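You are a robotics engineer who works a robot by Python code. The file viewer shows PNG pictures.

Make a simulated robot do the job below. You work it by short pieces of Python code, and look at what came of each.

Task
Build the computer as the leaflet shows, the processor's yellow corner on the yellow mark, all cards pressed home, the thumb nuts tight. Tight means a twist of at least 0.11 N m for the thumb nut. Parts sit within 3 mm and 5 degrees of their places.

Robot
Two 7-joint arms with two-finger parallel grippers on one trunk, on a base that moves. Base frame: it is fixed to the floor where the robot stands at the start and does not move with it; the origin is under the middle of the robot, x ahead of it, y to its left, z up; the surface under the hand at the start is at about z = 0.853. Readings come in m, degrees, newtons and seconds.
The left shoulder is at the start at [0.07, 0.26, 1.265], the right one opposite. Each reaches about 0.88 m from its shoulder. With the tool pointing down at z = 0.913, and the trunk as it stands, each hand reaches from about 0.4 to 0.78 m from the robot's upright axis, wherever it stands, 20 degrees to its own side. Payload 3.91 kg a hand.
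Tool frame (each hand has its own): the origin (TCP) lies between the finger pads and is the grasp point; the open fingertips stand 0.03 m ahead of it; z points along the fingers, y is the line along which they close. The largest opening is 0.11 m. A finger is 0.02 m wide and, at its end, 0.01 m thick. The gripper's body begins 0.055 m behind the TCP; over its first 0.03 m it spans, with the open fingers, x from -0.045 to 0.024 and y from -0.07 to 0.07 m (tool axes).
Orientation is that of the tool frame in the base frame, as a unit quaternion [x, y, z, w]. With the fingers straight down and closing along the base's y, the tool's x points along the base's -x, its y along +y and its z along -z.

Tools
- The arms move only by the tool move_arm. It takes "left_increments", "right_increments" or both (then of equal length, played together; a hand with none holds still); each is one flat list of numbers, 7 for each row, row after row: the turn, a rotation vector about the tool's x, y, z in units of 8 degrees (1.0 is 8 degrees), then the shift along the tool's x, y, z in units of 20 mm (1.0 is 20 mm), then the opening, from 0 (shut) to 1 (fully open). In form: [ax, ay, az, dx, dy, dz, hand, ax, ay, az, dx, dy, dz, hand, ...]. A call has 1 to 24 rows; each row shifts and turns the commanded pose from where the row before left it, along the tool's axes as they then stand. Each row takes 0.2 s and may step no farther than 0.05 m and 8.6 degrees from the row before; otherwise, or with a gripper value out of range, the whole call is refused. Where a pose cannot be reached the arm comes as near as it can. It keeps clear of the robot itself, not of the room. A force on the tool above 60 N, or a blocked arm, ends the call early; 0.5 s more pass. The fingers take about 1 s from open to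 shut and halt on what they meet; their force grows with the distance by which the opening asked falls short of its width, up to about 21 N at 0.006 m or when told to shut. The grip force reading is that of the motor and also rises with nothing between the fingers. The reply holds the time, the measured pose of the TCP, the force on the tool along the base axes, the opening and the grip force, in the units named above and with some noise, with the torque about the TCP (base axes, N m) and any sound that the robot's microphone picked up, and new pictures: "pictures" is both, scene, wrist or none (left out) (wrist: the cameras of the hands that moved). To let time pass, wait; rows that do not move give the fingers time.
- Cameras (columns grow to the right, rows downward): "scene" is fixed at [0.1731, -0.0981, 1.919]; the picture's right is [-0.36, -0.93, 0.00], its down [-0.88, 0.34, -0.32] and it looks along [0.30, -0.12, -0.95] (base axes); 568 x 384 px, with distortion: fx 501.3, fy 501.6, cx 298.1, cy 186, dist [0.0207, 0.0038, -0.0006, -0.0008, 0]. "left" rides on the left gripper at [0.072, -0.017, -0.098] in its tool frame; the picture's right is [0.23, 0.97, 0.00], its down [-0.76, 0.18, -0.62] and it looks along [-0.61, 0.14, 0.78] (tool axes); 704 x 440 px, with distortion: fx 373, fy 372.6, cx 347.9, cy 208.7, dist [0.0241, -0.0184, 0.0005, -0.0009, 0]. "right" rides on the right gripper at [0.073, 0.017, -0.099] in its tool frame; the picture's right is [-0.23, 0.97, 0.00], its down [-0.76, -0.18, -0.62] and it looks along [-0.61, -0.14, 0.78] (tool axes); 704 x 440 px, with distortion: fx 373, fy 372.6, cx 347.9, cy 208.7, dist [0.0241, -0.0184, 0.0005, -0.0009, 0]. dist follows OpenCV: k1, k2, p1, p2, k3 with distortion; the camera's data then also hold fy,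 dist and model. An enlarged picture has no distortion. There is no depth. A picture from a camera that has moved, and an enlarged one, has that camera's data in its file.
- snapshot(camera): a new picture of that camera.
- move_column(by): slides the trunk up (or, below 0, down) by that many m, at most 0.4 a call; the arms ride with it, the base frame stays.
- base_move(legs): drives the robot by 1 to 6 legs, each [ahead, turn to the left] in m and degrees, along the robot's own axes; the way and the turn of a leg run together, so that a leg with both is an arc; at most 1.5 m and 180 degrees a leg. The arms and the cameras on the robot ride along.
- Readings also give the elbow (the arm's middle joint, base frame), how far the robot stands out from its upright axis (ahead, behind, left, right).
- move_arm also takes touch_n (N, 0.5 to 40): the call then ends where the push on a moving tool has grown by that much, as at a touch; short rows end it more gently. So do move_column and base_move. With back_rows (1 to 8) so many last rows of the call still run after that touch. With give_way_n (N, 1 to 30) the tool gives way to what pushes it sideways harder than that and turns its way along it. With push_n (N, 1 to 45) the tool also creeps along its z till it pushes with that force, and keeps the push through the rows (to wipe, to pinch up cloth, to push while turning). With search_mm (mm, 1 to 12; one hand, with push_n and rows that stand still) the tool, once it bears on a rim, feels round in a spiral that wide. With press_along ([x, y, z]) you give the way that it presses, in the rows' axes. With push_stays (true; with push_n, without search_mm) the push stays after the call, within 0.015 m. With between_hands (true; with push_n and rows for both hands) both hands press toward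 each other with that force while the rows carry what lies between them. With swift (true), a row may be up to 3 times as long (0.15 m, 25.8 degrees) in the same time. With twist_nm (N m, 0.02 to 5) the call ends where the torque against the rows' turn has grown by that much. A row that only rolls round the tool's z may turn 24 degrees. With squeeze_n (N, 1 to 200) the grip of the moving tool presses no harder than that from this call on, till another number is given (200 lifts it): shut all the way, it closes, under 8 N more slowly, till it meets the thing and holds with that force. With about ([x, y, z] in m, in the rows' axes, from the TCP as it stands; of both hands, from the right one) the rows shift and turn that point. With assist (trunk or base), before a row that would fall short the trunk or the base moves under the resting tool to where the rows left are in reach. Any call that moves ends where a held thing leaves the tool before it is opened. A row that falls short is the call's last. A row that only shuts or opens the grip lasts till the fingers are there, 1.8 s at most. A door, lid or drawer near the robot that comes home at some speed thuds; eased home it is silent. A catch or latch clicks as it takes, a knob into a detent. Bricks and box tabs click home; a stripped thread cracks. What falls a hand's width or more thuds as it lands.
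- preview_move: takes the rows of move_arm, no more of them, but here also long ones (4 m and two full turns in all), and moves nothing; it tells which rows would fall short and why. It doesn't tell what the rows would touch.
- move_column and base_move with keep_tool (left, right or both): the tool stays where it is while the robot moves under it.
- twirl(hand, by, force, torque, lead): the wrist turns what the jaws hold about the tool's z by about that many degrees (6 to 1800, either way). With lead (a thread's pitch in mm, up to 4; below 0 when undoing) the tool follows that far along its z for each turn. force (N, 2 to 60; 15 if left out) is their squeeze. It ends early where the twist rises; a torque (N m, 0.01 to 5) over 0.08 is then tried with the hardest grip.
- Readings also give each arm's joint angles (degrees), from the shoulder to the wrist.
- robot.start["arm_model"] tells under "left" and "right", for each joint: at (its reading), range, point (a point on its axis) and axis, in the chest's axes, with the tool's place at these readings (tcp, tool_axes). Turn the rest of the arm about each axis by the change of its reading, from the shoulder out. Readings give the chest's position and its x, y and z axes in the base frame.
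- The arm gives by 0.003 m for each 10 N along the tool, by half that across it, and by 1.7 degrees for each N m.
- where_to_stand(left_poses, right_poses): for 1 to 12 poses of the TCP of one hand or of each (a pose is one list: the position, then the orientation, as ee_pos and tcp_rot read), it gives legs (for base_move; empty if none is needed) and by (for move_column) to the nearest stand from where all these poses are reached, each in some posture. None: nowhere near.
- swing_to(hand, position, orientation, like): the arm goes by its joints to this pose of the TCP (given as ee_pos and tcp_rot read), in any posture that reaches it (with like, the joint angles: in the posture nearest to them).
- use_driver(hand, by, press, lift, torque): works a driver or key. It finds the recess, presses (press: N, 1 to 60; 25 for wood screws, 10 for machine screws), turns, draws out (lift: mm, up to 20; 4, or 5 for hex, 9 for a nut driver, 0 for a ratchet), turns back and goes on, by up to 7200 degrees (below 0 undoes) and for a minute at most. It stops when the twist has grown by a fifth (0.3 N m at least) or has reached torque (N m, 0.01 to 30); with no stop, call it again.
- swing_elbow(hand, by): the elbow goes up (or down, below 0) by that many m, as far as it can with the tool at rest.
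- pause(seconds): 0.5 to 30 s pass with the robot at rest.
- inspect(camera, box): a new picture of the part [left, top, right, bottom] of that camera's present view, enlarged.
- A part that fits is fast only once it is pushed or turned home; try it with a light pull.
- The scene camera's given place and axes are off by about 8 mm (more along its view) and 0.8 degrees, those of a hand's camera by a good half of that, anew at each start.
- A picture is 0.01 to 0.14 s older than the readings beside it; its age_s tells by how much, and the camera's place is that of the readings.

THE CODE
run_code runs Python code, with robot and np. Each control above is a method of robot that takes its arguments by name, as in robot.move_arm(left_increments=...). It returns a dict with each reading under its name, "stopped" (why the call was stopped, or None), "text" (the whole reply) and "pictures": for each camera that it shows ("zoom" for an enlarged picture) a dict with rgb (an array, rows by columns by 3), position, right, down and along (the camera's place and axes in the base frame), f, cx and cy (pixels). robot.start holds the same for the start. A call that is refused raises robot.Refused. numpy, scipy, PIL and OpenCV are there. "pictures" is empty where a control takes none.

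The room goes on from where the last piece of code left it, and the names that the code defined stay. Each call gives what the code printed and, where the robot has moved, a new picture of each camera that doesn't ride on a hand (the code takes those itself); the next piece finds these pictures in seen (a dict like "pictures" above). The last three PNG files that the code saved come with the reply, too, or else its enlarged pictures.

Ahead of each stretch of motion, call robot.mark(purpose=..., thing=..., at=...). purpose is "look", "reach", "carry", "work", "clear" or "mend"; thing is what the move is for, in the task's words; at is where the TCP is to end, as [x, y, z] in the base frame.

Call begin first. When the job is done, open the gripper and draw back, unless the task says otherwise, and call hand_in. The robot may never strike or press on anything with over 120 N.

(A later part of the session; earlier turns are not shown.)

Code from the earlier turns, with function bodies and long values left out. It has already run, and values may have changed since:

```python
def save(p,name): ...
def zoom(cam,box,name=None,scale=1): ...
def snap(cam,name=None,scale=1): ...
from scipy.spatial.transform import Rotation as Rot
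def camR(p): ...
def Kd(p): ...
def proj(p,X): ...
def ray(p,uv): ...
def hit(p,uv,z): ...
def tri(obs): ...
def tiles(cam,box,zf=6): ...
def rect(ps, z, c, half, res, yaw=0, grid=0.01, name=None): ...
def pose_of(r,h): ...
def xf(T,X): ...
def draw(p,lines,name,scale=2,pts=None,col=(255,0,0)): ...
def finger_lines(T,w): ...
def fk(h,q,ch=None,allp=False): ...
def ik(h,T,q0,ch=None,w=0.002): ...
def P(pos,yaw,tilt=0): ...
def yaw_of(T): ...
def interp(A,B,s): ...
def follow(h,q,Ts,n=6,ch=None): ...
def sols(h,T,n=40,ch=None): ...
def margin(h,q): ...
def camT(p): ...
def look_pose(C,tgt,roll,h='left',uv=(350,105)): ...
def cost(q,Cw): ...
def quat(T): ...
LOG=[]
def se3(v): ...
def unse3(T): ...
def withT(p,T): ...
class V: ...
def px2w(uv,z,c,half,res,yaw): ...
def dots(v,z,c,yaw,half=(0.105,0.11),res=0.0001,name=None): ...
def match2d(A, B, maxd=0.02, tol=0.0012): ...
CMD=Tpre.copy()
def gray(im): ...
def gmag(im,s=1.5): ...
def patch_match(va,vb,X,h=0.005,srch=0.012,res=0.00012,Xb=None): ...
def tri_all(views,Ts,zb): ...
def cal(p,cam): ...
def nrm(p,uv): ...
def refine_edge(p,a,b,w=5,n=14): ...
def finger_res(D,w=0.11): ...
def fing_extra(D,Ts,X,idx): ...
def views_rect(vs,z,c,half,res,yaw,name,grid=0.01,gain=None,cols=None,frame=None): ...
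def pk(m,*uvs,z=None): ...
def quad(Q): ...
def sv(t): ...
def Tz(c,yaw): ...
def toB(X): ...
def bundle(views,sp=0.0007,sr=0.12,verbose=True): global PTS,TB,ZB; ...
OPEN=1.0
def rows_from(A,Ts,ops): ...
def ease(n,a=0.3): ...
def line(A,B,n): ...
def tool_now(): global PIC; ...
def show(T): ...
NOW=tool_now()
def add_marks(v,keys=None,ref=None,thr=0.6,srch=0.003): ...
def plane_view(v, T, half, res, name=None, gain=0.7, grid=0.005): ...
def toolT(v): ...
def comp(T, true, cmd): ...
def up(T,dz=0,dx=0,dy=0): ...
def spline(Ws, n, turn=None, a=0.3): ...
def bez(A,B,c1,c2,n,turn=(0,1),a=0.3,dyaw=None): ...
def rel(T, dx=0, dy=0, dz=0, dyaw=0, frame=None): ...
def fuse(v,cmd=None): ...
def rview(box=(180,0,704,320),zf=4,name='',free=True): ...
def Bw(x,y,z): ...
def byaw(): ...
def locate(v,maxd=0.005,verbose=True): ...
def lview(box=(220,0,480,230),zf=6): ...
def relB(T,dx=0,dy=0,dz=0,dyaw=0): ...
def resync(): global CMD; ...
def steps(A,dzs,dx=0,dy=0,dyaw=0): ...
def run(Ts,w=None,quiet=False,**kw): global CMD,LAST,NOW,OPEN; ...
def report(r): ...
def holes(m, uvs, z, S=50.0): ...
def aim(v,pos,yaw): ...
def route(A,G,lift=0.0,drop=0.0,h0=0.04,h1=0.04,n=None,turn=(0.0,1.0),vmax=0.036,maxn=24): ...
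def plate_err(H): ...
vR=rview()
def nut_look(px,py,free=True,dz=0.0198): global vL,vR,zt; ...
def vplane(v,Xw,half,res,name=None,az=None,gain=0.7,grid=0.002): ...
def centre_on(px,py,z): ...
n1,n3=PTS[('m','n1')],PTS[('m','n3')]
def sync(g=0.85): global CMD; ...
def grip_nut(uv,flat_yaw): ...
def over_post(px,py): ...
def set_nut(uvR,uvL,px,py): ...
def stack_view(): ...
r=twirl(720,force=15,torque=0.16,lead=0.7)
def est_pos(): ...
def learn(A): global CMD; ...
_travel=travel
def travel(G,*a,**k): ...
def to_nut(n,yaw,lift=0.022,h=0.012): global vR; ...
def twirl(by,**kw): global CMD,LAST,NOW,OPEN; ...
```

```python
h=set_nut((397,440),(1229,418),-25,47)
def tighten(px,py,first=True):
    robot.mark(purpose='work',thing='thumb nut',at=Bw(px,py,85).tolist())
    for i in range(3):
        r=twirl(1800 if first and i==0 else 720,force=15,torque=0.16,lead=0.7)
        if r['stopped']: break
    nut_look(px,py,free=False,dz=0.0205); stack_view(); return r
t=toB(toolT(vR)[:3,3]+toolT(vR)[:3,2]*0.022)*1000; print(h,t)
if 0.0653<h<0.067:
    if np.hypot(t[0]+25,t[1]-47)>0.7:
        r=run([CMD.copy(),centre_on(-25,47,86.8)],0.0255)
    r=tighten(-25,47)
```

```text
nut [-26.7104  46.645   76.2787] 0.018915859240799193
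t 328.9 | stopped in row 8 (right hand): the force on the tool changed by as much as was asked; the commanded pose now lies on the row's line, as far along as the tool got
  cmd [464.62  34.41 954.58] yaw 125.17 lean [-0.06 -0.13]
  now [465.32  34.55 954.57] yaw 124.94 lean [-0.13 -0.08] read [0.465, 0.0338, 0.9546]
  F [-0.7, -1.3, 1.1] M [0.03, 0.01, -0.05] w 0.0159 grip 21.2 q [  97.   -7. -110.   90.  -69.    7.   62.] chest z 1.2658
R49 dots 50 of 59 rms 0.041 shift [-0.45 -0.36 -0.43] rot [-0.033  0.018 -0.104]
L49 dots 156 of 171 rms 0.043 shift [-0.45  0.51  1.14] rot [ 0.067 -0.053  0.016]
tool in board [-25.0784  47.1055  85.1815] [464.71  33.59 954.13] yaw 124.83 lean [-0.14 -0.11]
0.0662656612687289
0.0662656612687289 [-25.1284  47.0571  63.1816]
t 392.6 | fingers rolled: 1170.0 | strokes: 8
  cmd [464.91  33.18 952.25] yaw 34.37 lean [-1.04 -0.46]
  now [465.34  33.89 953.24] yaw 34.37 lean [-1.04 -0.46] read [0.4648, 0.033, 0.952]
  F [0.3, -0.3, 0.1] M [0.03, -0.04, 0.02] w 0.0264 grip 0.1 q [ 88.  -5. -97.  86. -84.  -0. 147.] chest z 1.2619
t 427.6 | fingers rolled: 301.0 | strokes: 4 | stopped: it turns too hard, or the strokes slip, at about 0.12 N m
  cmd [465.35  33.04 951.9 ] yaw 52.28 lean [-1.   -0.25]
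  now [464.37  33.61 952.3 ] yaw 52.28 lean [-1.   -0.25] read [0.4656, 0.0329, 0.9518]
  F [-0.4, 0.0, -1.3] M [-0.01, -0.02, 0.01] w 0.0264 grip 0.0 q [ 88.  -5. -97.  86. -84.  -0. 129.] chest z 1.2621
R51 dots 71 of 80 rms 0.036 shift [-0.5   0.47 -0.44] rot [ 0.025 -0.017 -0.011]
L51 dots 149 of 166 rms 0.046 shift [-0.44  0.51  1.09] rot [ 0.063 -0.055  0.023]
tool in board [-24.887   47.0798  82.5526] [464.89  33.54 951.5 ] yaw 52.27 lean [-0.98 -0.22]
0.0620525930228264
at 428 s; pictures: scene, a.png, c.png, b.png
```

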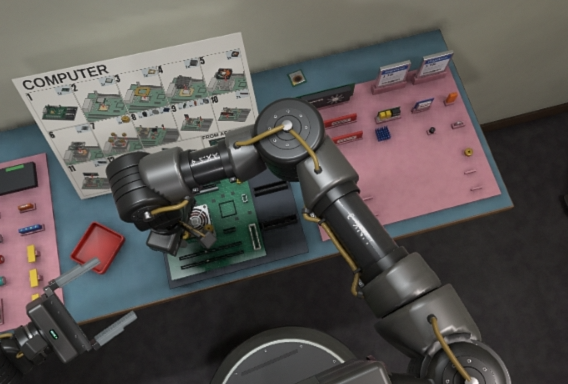

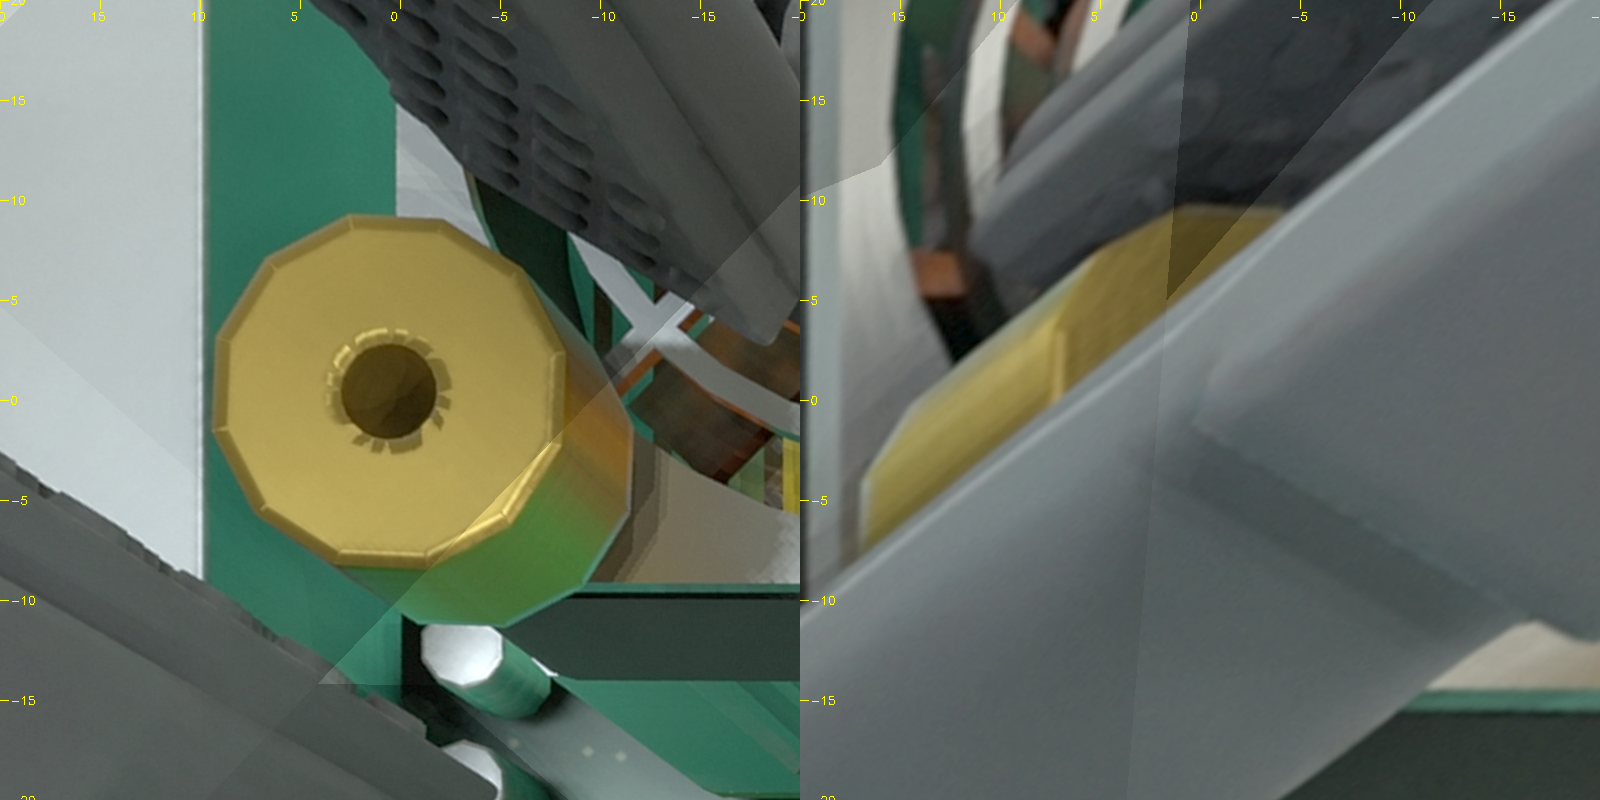

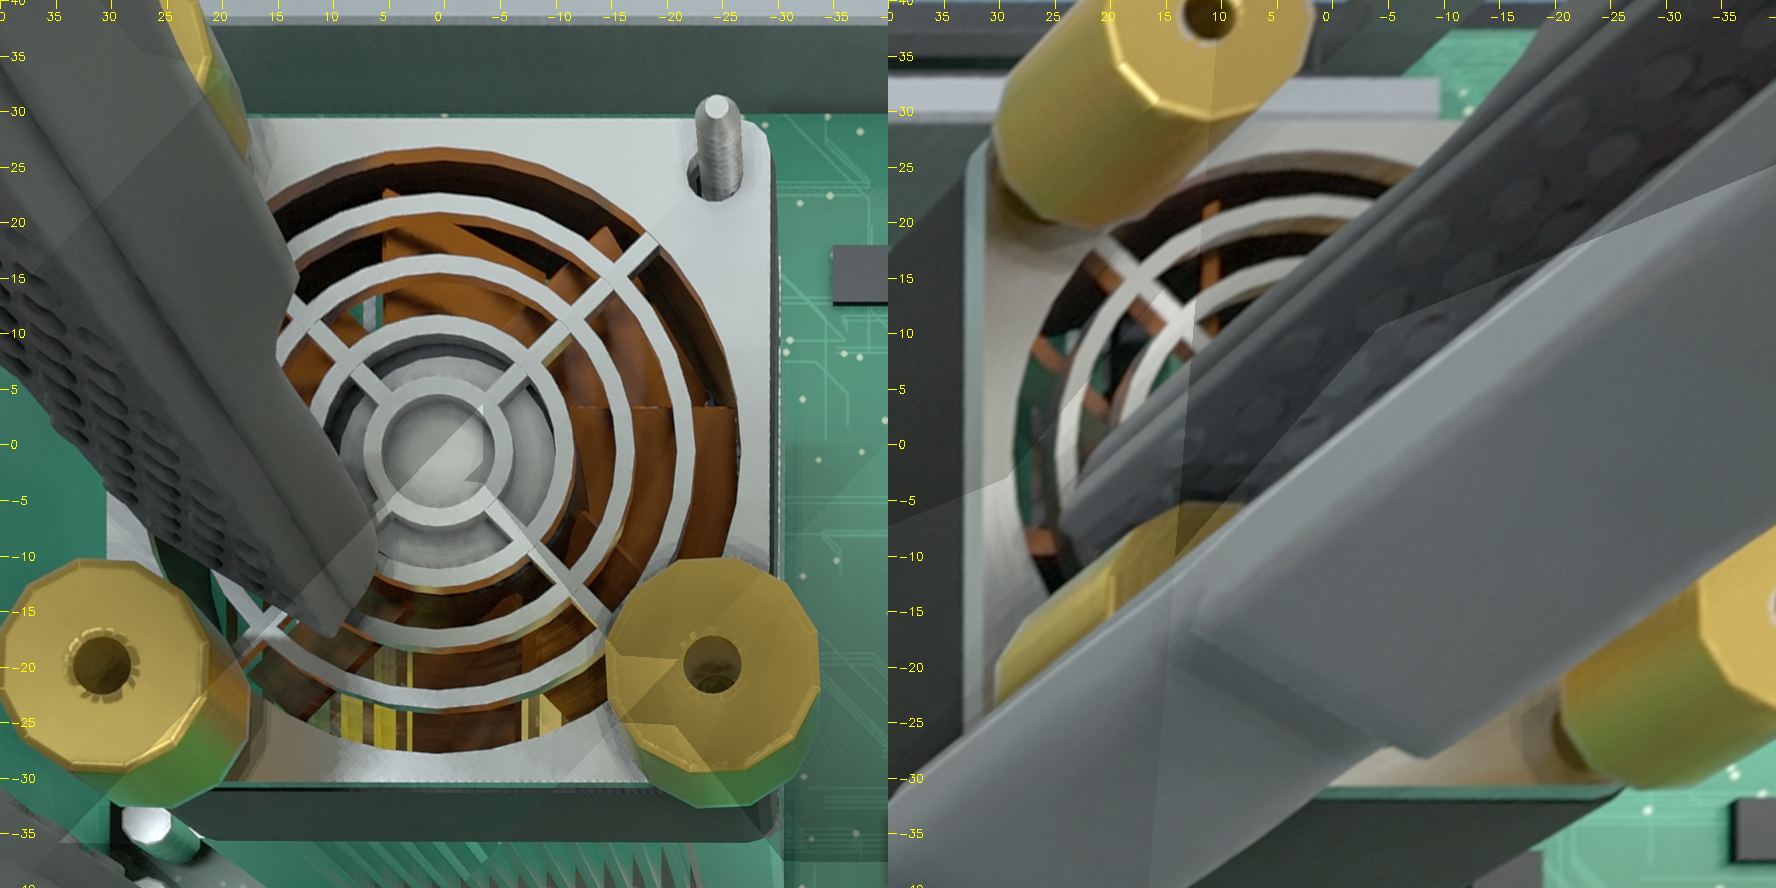

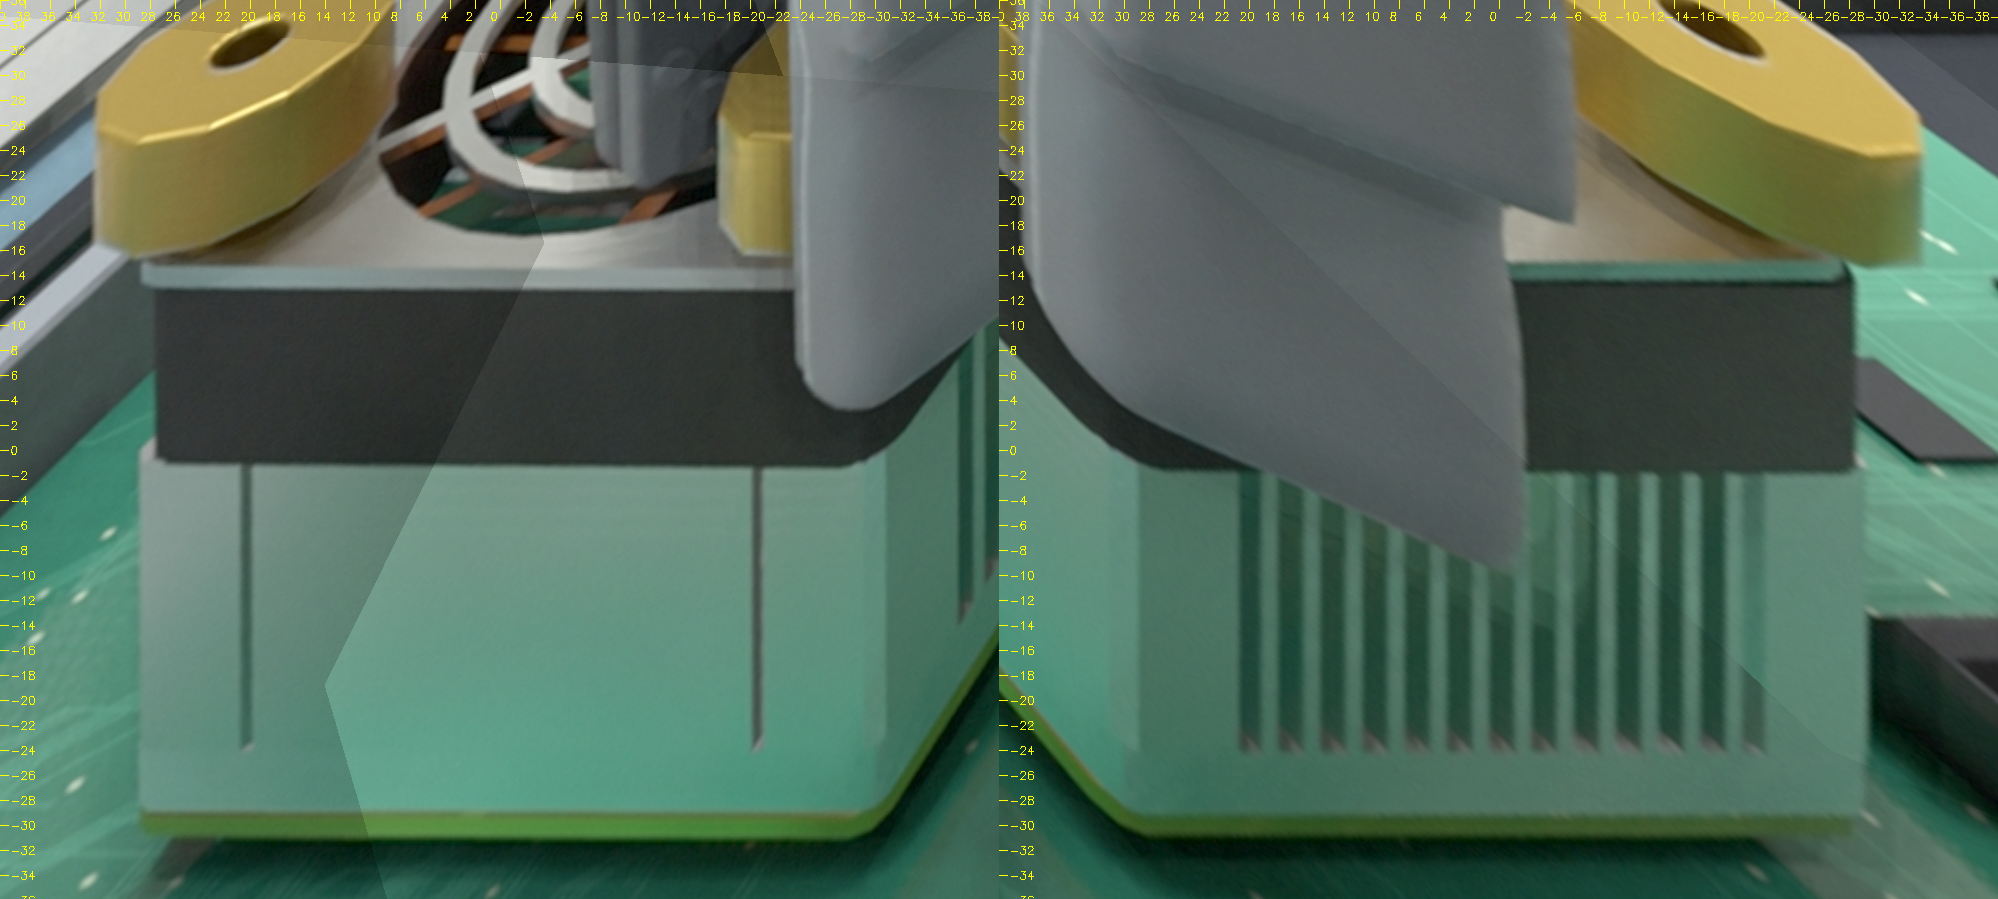

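```python
to_nut([0.4285,-0.6093],102.4,h=0.015)
```

```text
t 432.8 | 
  cmd [ 428.5 -609.3  913. ] yaw 102.40 lean [ 0. -0.]
  now [ 428.06 -610.64  912.98] yaw 102.50 lean [-0.25  0.07] read [0.4295, -0.6107, 0.9137]
  F [-0.6, -0.6, 0.5] M [-0.02, 0.0, -0.01] w 0.0292 grip 0.1 q [ 104.   72. -128.   85.  -66.    6.    1.] chest z 1.2564
at 433 s; pictures: scene, a.png
```

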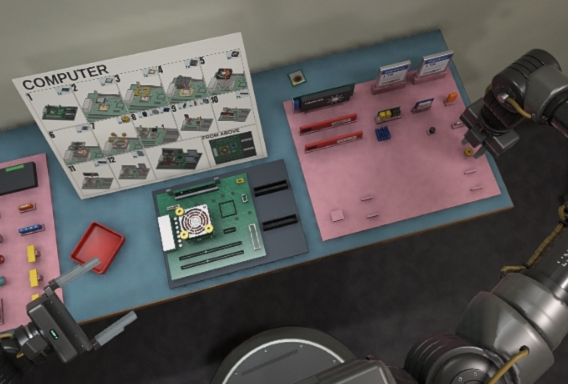

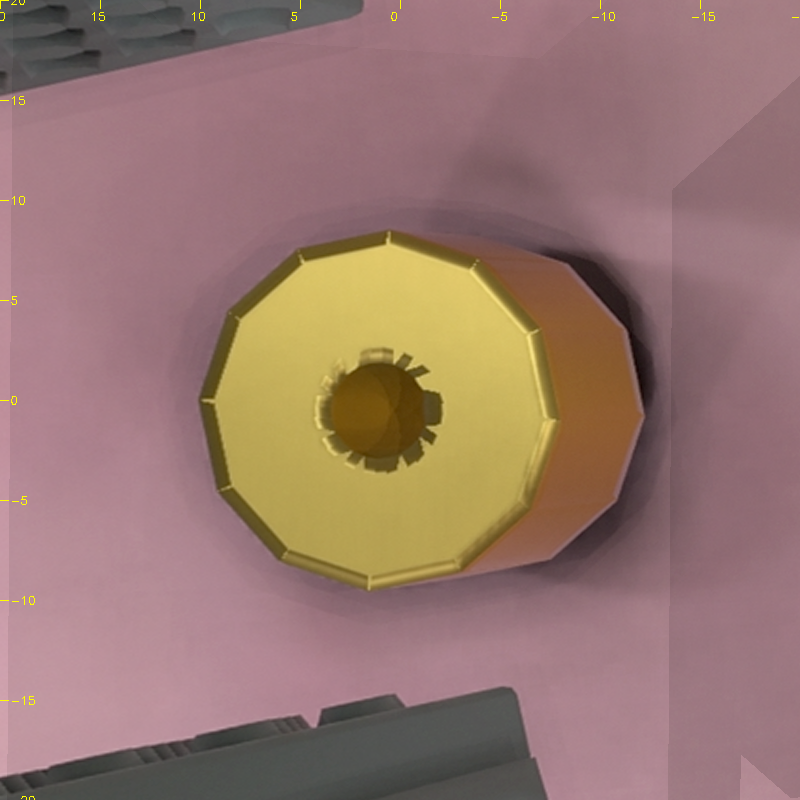

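```python
if grip_nut((379,410),102.0): over_post(25,-3)
```

```text
nut [ 0.428  -0.6082  0.868 ] tool [ 429.08 -610.43  913.45] yaw 102.50 lean [-0.25  0.07]
t 434.4 | 
  cmd [ 427.78 -607.82  887.83] yaw 101.92 lean [ 0.17 -0.08]
  now [ 428.08 -608.18  889.07] yaw 101.84 lean [ 0.13 -0.18] read [0.4275, -0.6074, 0.8877]
  F [-0.1, -0.3, -0.2] M [0.0, 0.01, -0.01] w 0.0162 grip 20.9 q [ 100.   71. -127.   85.  -63.    5.    2.] chest z 1.2512
t 439.4 | 
  cmd [507.94 -21.99 965.95] yaw 125.00 lean [ 0. -0.]
  now [507.78 -19.96 965.03] yaw 125.23 lean [ 0.01 -0.05] read [0.5076, -0.0199, 0.9659]
  F [-0.3, 0.8, -0.6] M [-0.01, -0.01, -0.03] w 0.0162 grip 21.0 q [ 100.    0. -112.   90.  -68.   10.   54.] chest z 1.2592
R54 dots 133 of 173 rms 0.043 shift [ 0.11 -0.56 -0.42] rot [ 0.077 -0.013  0.019]
L54 dots 166 of 184 rms 0.044 shift [-0.43  0.48  1.12] rot [ 0.066 -0.055  0.02 ]
tool in board [24.0497 -1.4996 96.463 ] [507.77 -20.46 965.41] yaw 125.25 lean [0.02 0.02]
0.07666298833563912
at 439 s; pictures: scene, a.png, b.png
```

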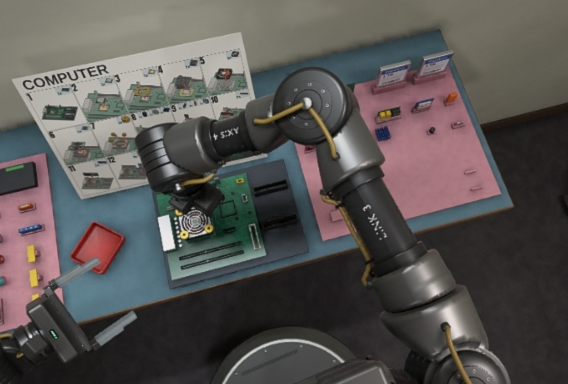

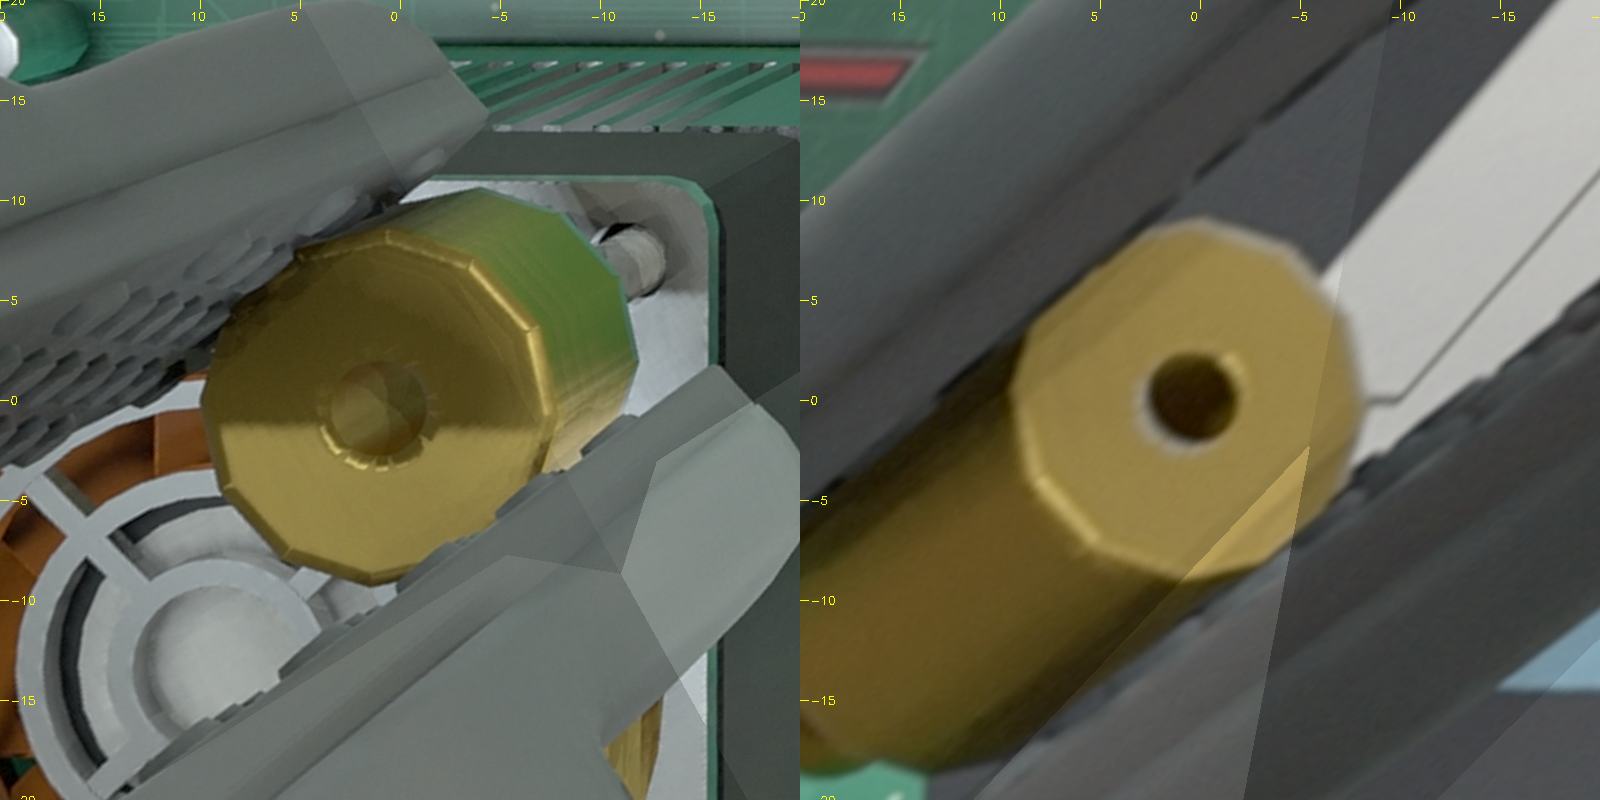

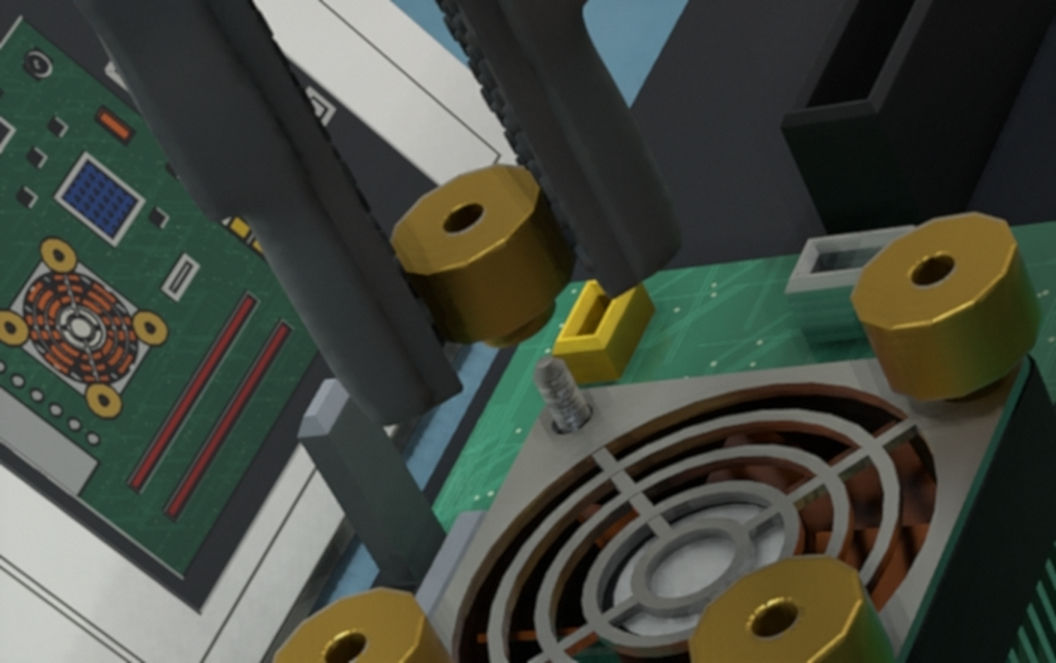

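```python
h=set_nut((379,408),(1190,399),25,-3)
def tighten(px,py,first=True):
    robot.mark(purpose='work',thing='thumb nut',at=Bw(px,py,85).tolist())
    for i in range(3):
        r=twirl(1800 if first and i==0 else 720,force=25,torque=0.16,lead=0.7)
        if r['stopped']: break
    nut_look(px,py,free=False,dz=0.0205); stack_view(); return r
t=toB(toolT(vR)[:3,3]+toolT(vR)[:3,2]*0.022)*1000; print(h,t)
if 0.0653<h<0.067:
    if np.hypot(t[0]-25,t[1]+3)>0.9:
        r=run([CMD.copy(),centre_on(25,-3,86.0)],0.0255)
    r=tighten(25,-3)
```

```text
nut [24.7019 -2.0929 76.9355] 0.01952750185711216
t 441.6 | stopped in row 9 (right hand): the force on the tool changed by as much as was asked; the commanded pose now lies on the row's line, as far along as the tool got
  cmd [507.87 -21.16 954.82] yaw 125.05 lean [-0.   -0.04]
  now [508.1  -21.33 955.8 ] yaw 125.22 lean [0.13 0.13] read [0.5086, -0.0214, 0.9546]
  F [0.9, 1.8, -0.3] M [-0.02, 0.01, 0.02] w 0.016 grip 21.4 q [  99.    0. -114.   89.  -66.    9.   54.] chest z 1.2609
R55 dots 134 of 169 rms 0.047 shift [-0.36 -0.04 -0.03] rot [-0.063  0.029  0.031]
L55 dots 162 of 179 rms 0.045 shift [-0.52  0.57  1.12] rot [ 0.062 -0.055  0.039]
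tool in board [24.4605 -2.5437 85.8031] [508.05 -21.55 954.75] yaw 125.25 lean [0.1  0.07]
0.06627562615761162
0.06627562615761162 [24.495  -2.5132 63.8032]
t 505.5 | fingers rolled: 1180.0 | strokes: 8
  cmd [507.78 -22.64 952.96] yaw 24.02 lean [0.74 0.2 ]
  now [508.08 -23.58 953.21] yaw 24.02 lean [0.74 0.2 ] read [0.5077, -0.0224, 0.9529]
  F [-0.1, 0.0, -0.5] M [-0.02, 0.01, -0.03] w 0.0259 grip 0.0 q [ 87.   3. -96.  86. -84.  -3. 148.] chest z 1.2675
t 538.3 | fingers rolled: 286.0 | strokes: 4 | stopped: it turns too hard, or the strokes slip, at about 0.14 N m
  cmd [508.35 -21.32 950.92] yaw 86.57 lean [0.58 0.15]
  now [508.14 -21.38 951.41] yaw 86.57 lean [0.58 0.15] read [0.5084, -0.0213, 0.9508]
  F [0.2, 0.6, 0.5] M [-0.01, 0.01, 0.02] w 0.0263 grip 0.0 q [ 88.   3. -97.  85. -82.  -2.  86.] chest z 1.2675
R57 dots 128 of 151 rms 0.044 shift [ 0.13 -0.41 -0.02] rot [ 0.01   0.104 -0.047]
L57 dots 152 of 166 rms 0.042 shift [-0.55  0.59  1.05] rot [ 0.063 -0.057  0.043]
tool in board [24.7862 -2.688  81.9333] [508.36 -21.73 950.88] yaw 86.52 lean [0.47 0.16]
0.06143332757857234
at 538 s; pictures: scene, a.png, c.png, b.png
```

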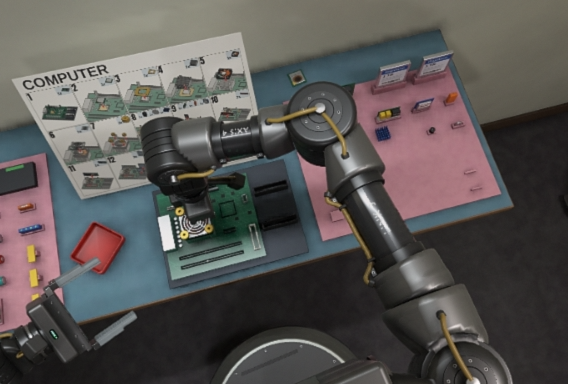

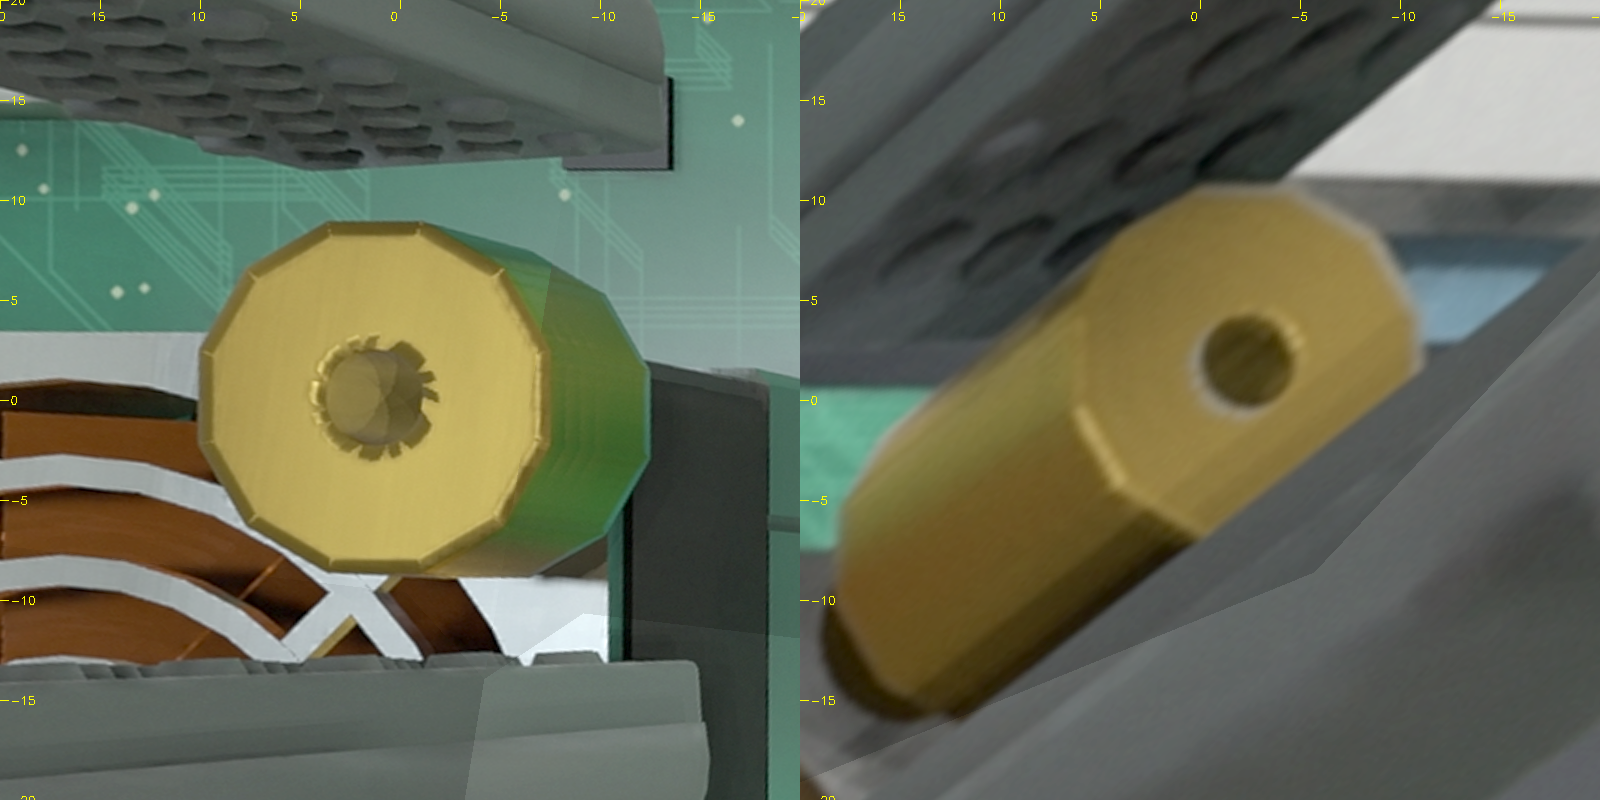

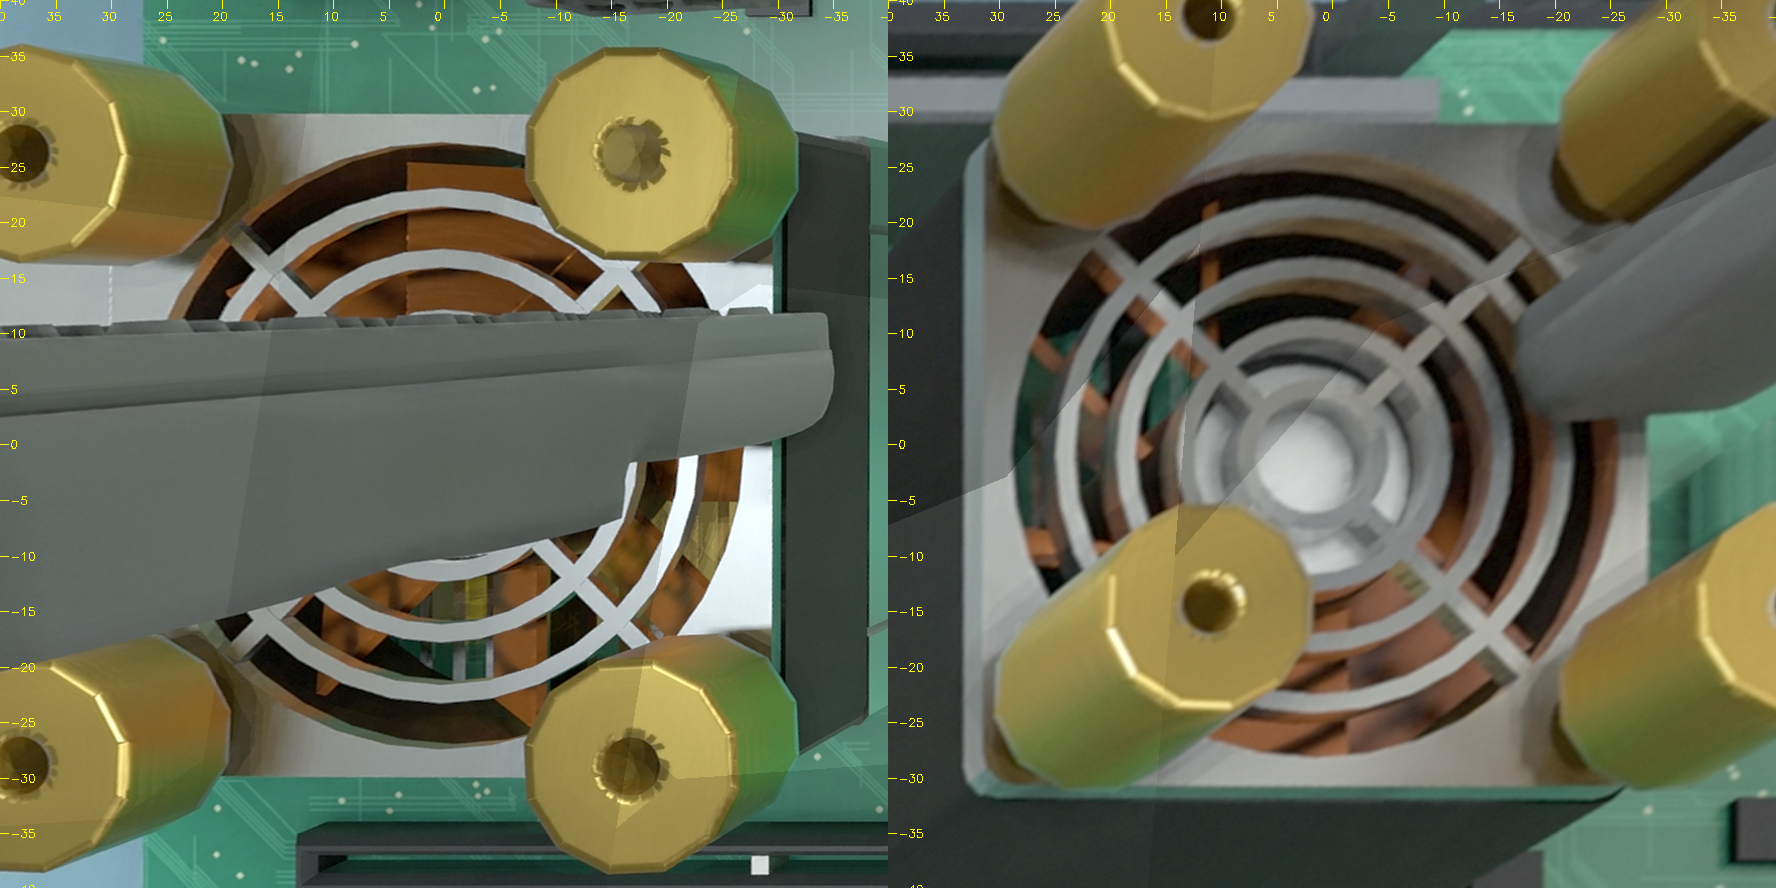

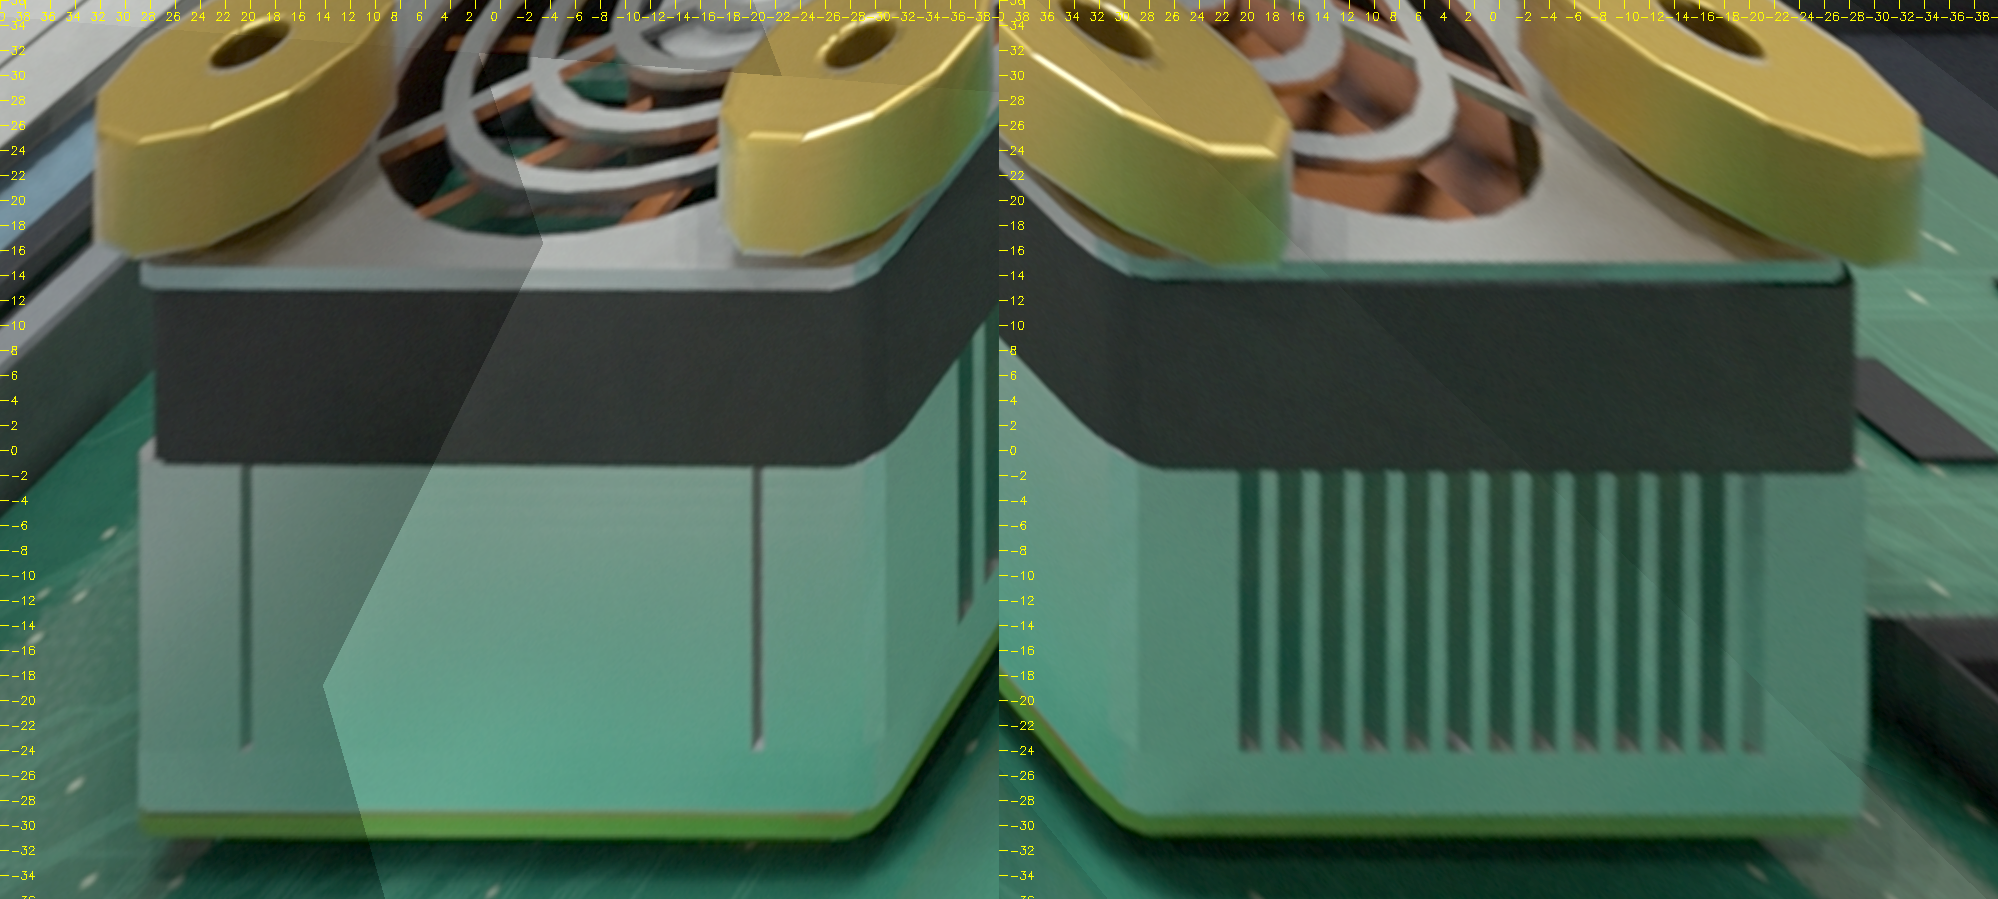

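```python
def hop_to_nut(px,py,yaw):
    G=comp(P(Bw(px,py,83.3),yaw),toolT(vR),CMD)
    robot.mark(purpose='reach',thing='thumb nut',at=G[:3,3].tolist())
    r=travel(G,0.027,lift=0.014,drop=0.013,h0=0.008,h1=0.008,n=10,turn=(0,1))
    nut_look(px,py,free=True,dz=0.0202)
hop_to_nut(25,47,127.7)
```

```text
t 540.6 | 
  cmd [514.41  28.   952.29] yaw 127.75 lean [ 0.1  -0.01]
  now [515.39  27.38 951.69] yaw 127.68 lean [0.15 0.06] read [0.5136, 0.0273, 0.9523]
  F [0.3, 0.7, -0.9] M [-0.01, -0.01, 0.02] w 0.0263 grip 0.1 q [  98.   -8. -114.   80.  -66.   12.   50.] chest z 1.267
R58 dots 73 of 97 rms 0.048 shift [ 0.06 -0.07 -0.06] rot [-0.049  0.048 -0.022]
L58 dots 157 of 173 rms 0.048 shift [-0.47  0.49  1.17] rot [ 0.07  -0.048  0.043]
tool in board [24.7246 46.8063 83.1826] [514.13  27.43 952.13] yaw 127.66 lean [0.1  0.02]
0.06298260383547738
at 541 s; pictures: scene, a.png, b.png
```

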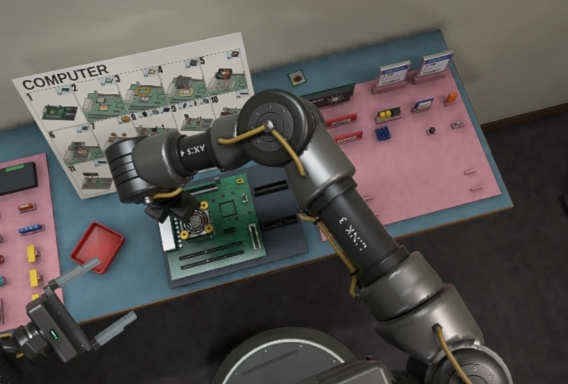

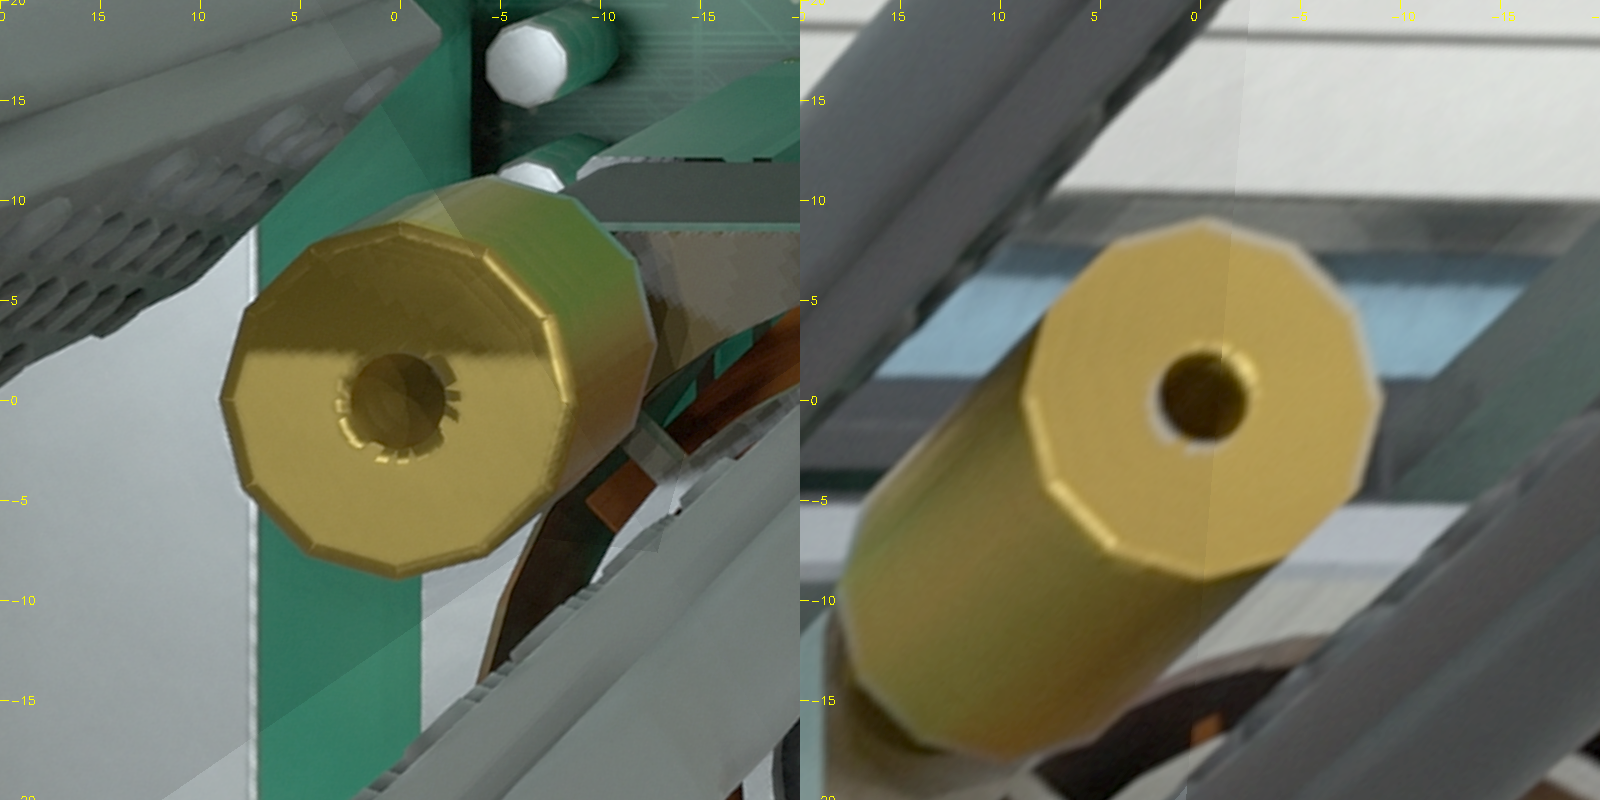

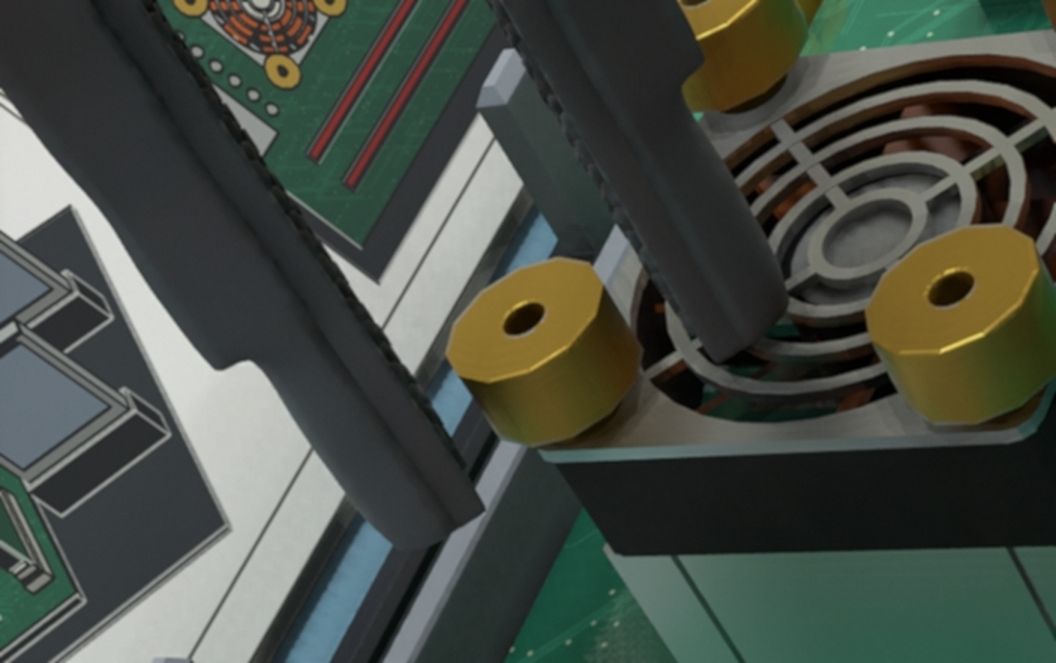

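```python
def roll(A,deg):
    T=A.copy(); T[:3,:3]=A[:3,:3]@Rot.from_euler('z',deg,degrees=True).as_matrix(); return T
def check_twist(px,py,total=48,nm=0.17):
    robot.mark(purpose='work',thing='thumb nut',at=CMD[:3,3].tolist())
    G=centre_on(px,py,toB(toolT(vR)[:3,3])[2]*1000)
    r=run([G],0.0,squeeze_n=200)
    y0=yaw_of(NOW)
    r=run([roll(CMD,d) for d in np.arange(2,total+0.1,2)],twist_nm=nm)
    print('turned',y0-yaw_of(NOW))
    nut_look(px,py,free=False,dz=0.0202); return r
r=check_twist(25,47)
```

```text
t 541.2 | 
  cmd [514.67  28.15 952.29] yaw 127.75 lean [ 0.1  -0.01]
  now [515.79  27.01 953.14] yaw 127.64 lean [ 0.06 -0.1 ] read [0.5145, 0.0266, 0.9521]
  F [0.4, -1.2, 0.7] M [0.01, 0.02, -0.02] w 0.0166 grip 20.8 q [  98.   -8. -114.   79.  -66.   12.   50.] chest z 1.267
t 543.1 | stopped in row 6 (right hand): the torque grew by the amount asked; the commanded pose is now the measured one
  cmd [514.67  28.15 952.29] yaw 116.95 lean [ 0.1  -0.01]
  now [515.06  27.64 952.54] yaw 116.97 lean [-0.11 -0.07] read [0.5147, 0.0275, 0.952]
  F [-0.3, -1.6, 0.4] M [0.02, 0.05, -0.02] w 0.016 grip 21.0 q [  97.   -8. -113.   78.  -68.   11.   60.] chest z 1.268
turned 10.669002623815729
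R60 dots 66 of 94 rms 0.052 shift [-0.23  0.06  0.18] rot [-0.064  0.004  0.014]
L60 dots 159 of 178 rms 0.046 shift [-0.57  0.54  1.16] rot [ 0.066 -0.051  0.043]
tool in board [25.1053 46.9025 83.2551] [514.52  27.48 952.2 ] yaw 116.98 lean [-0.11 -0.14]
0.06305514864068562
at 543 s; pictures: scene, a.png, b.png
```

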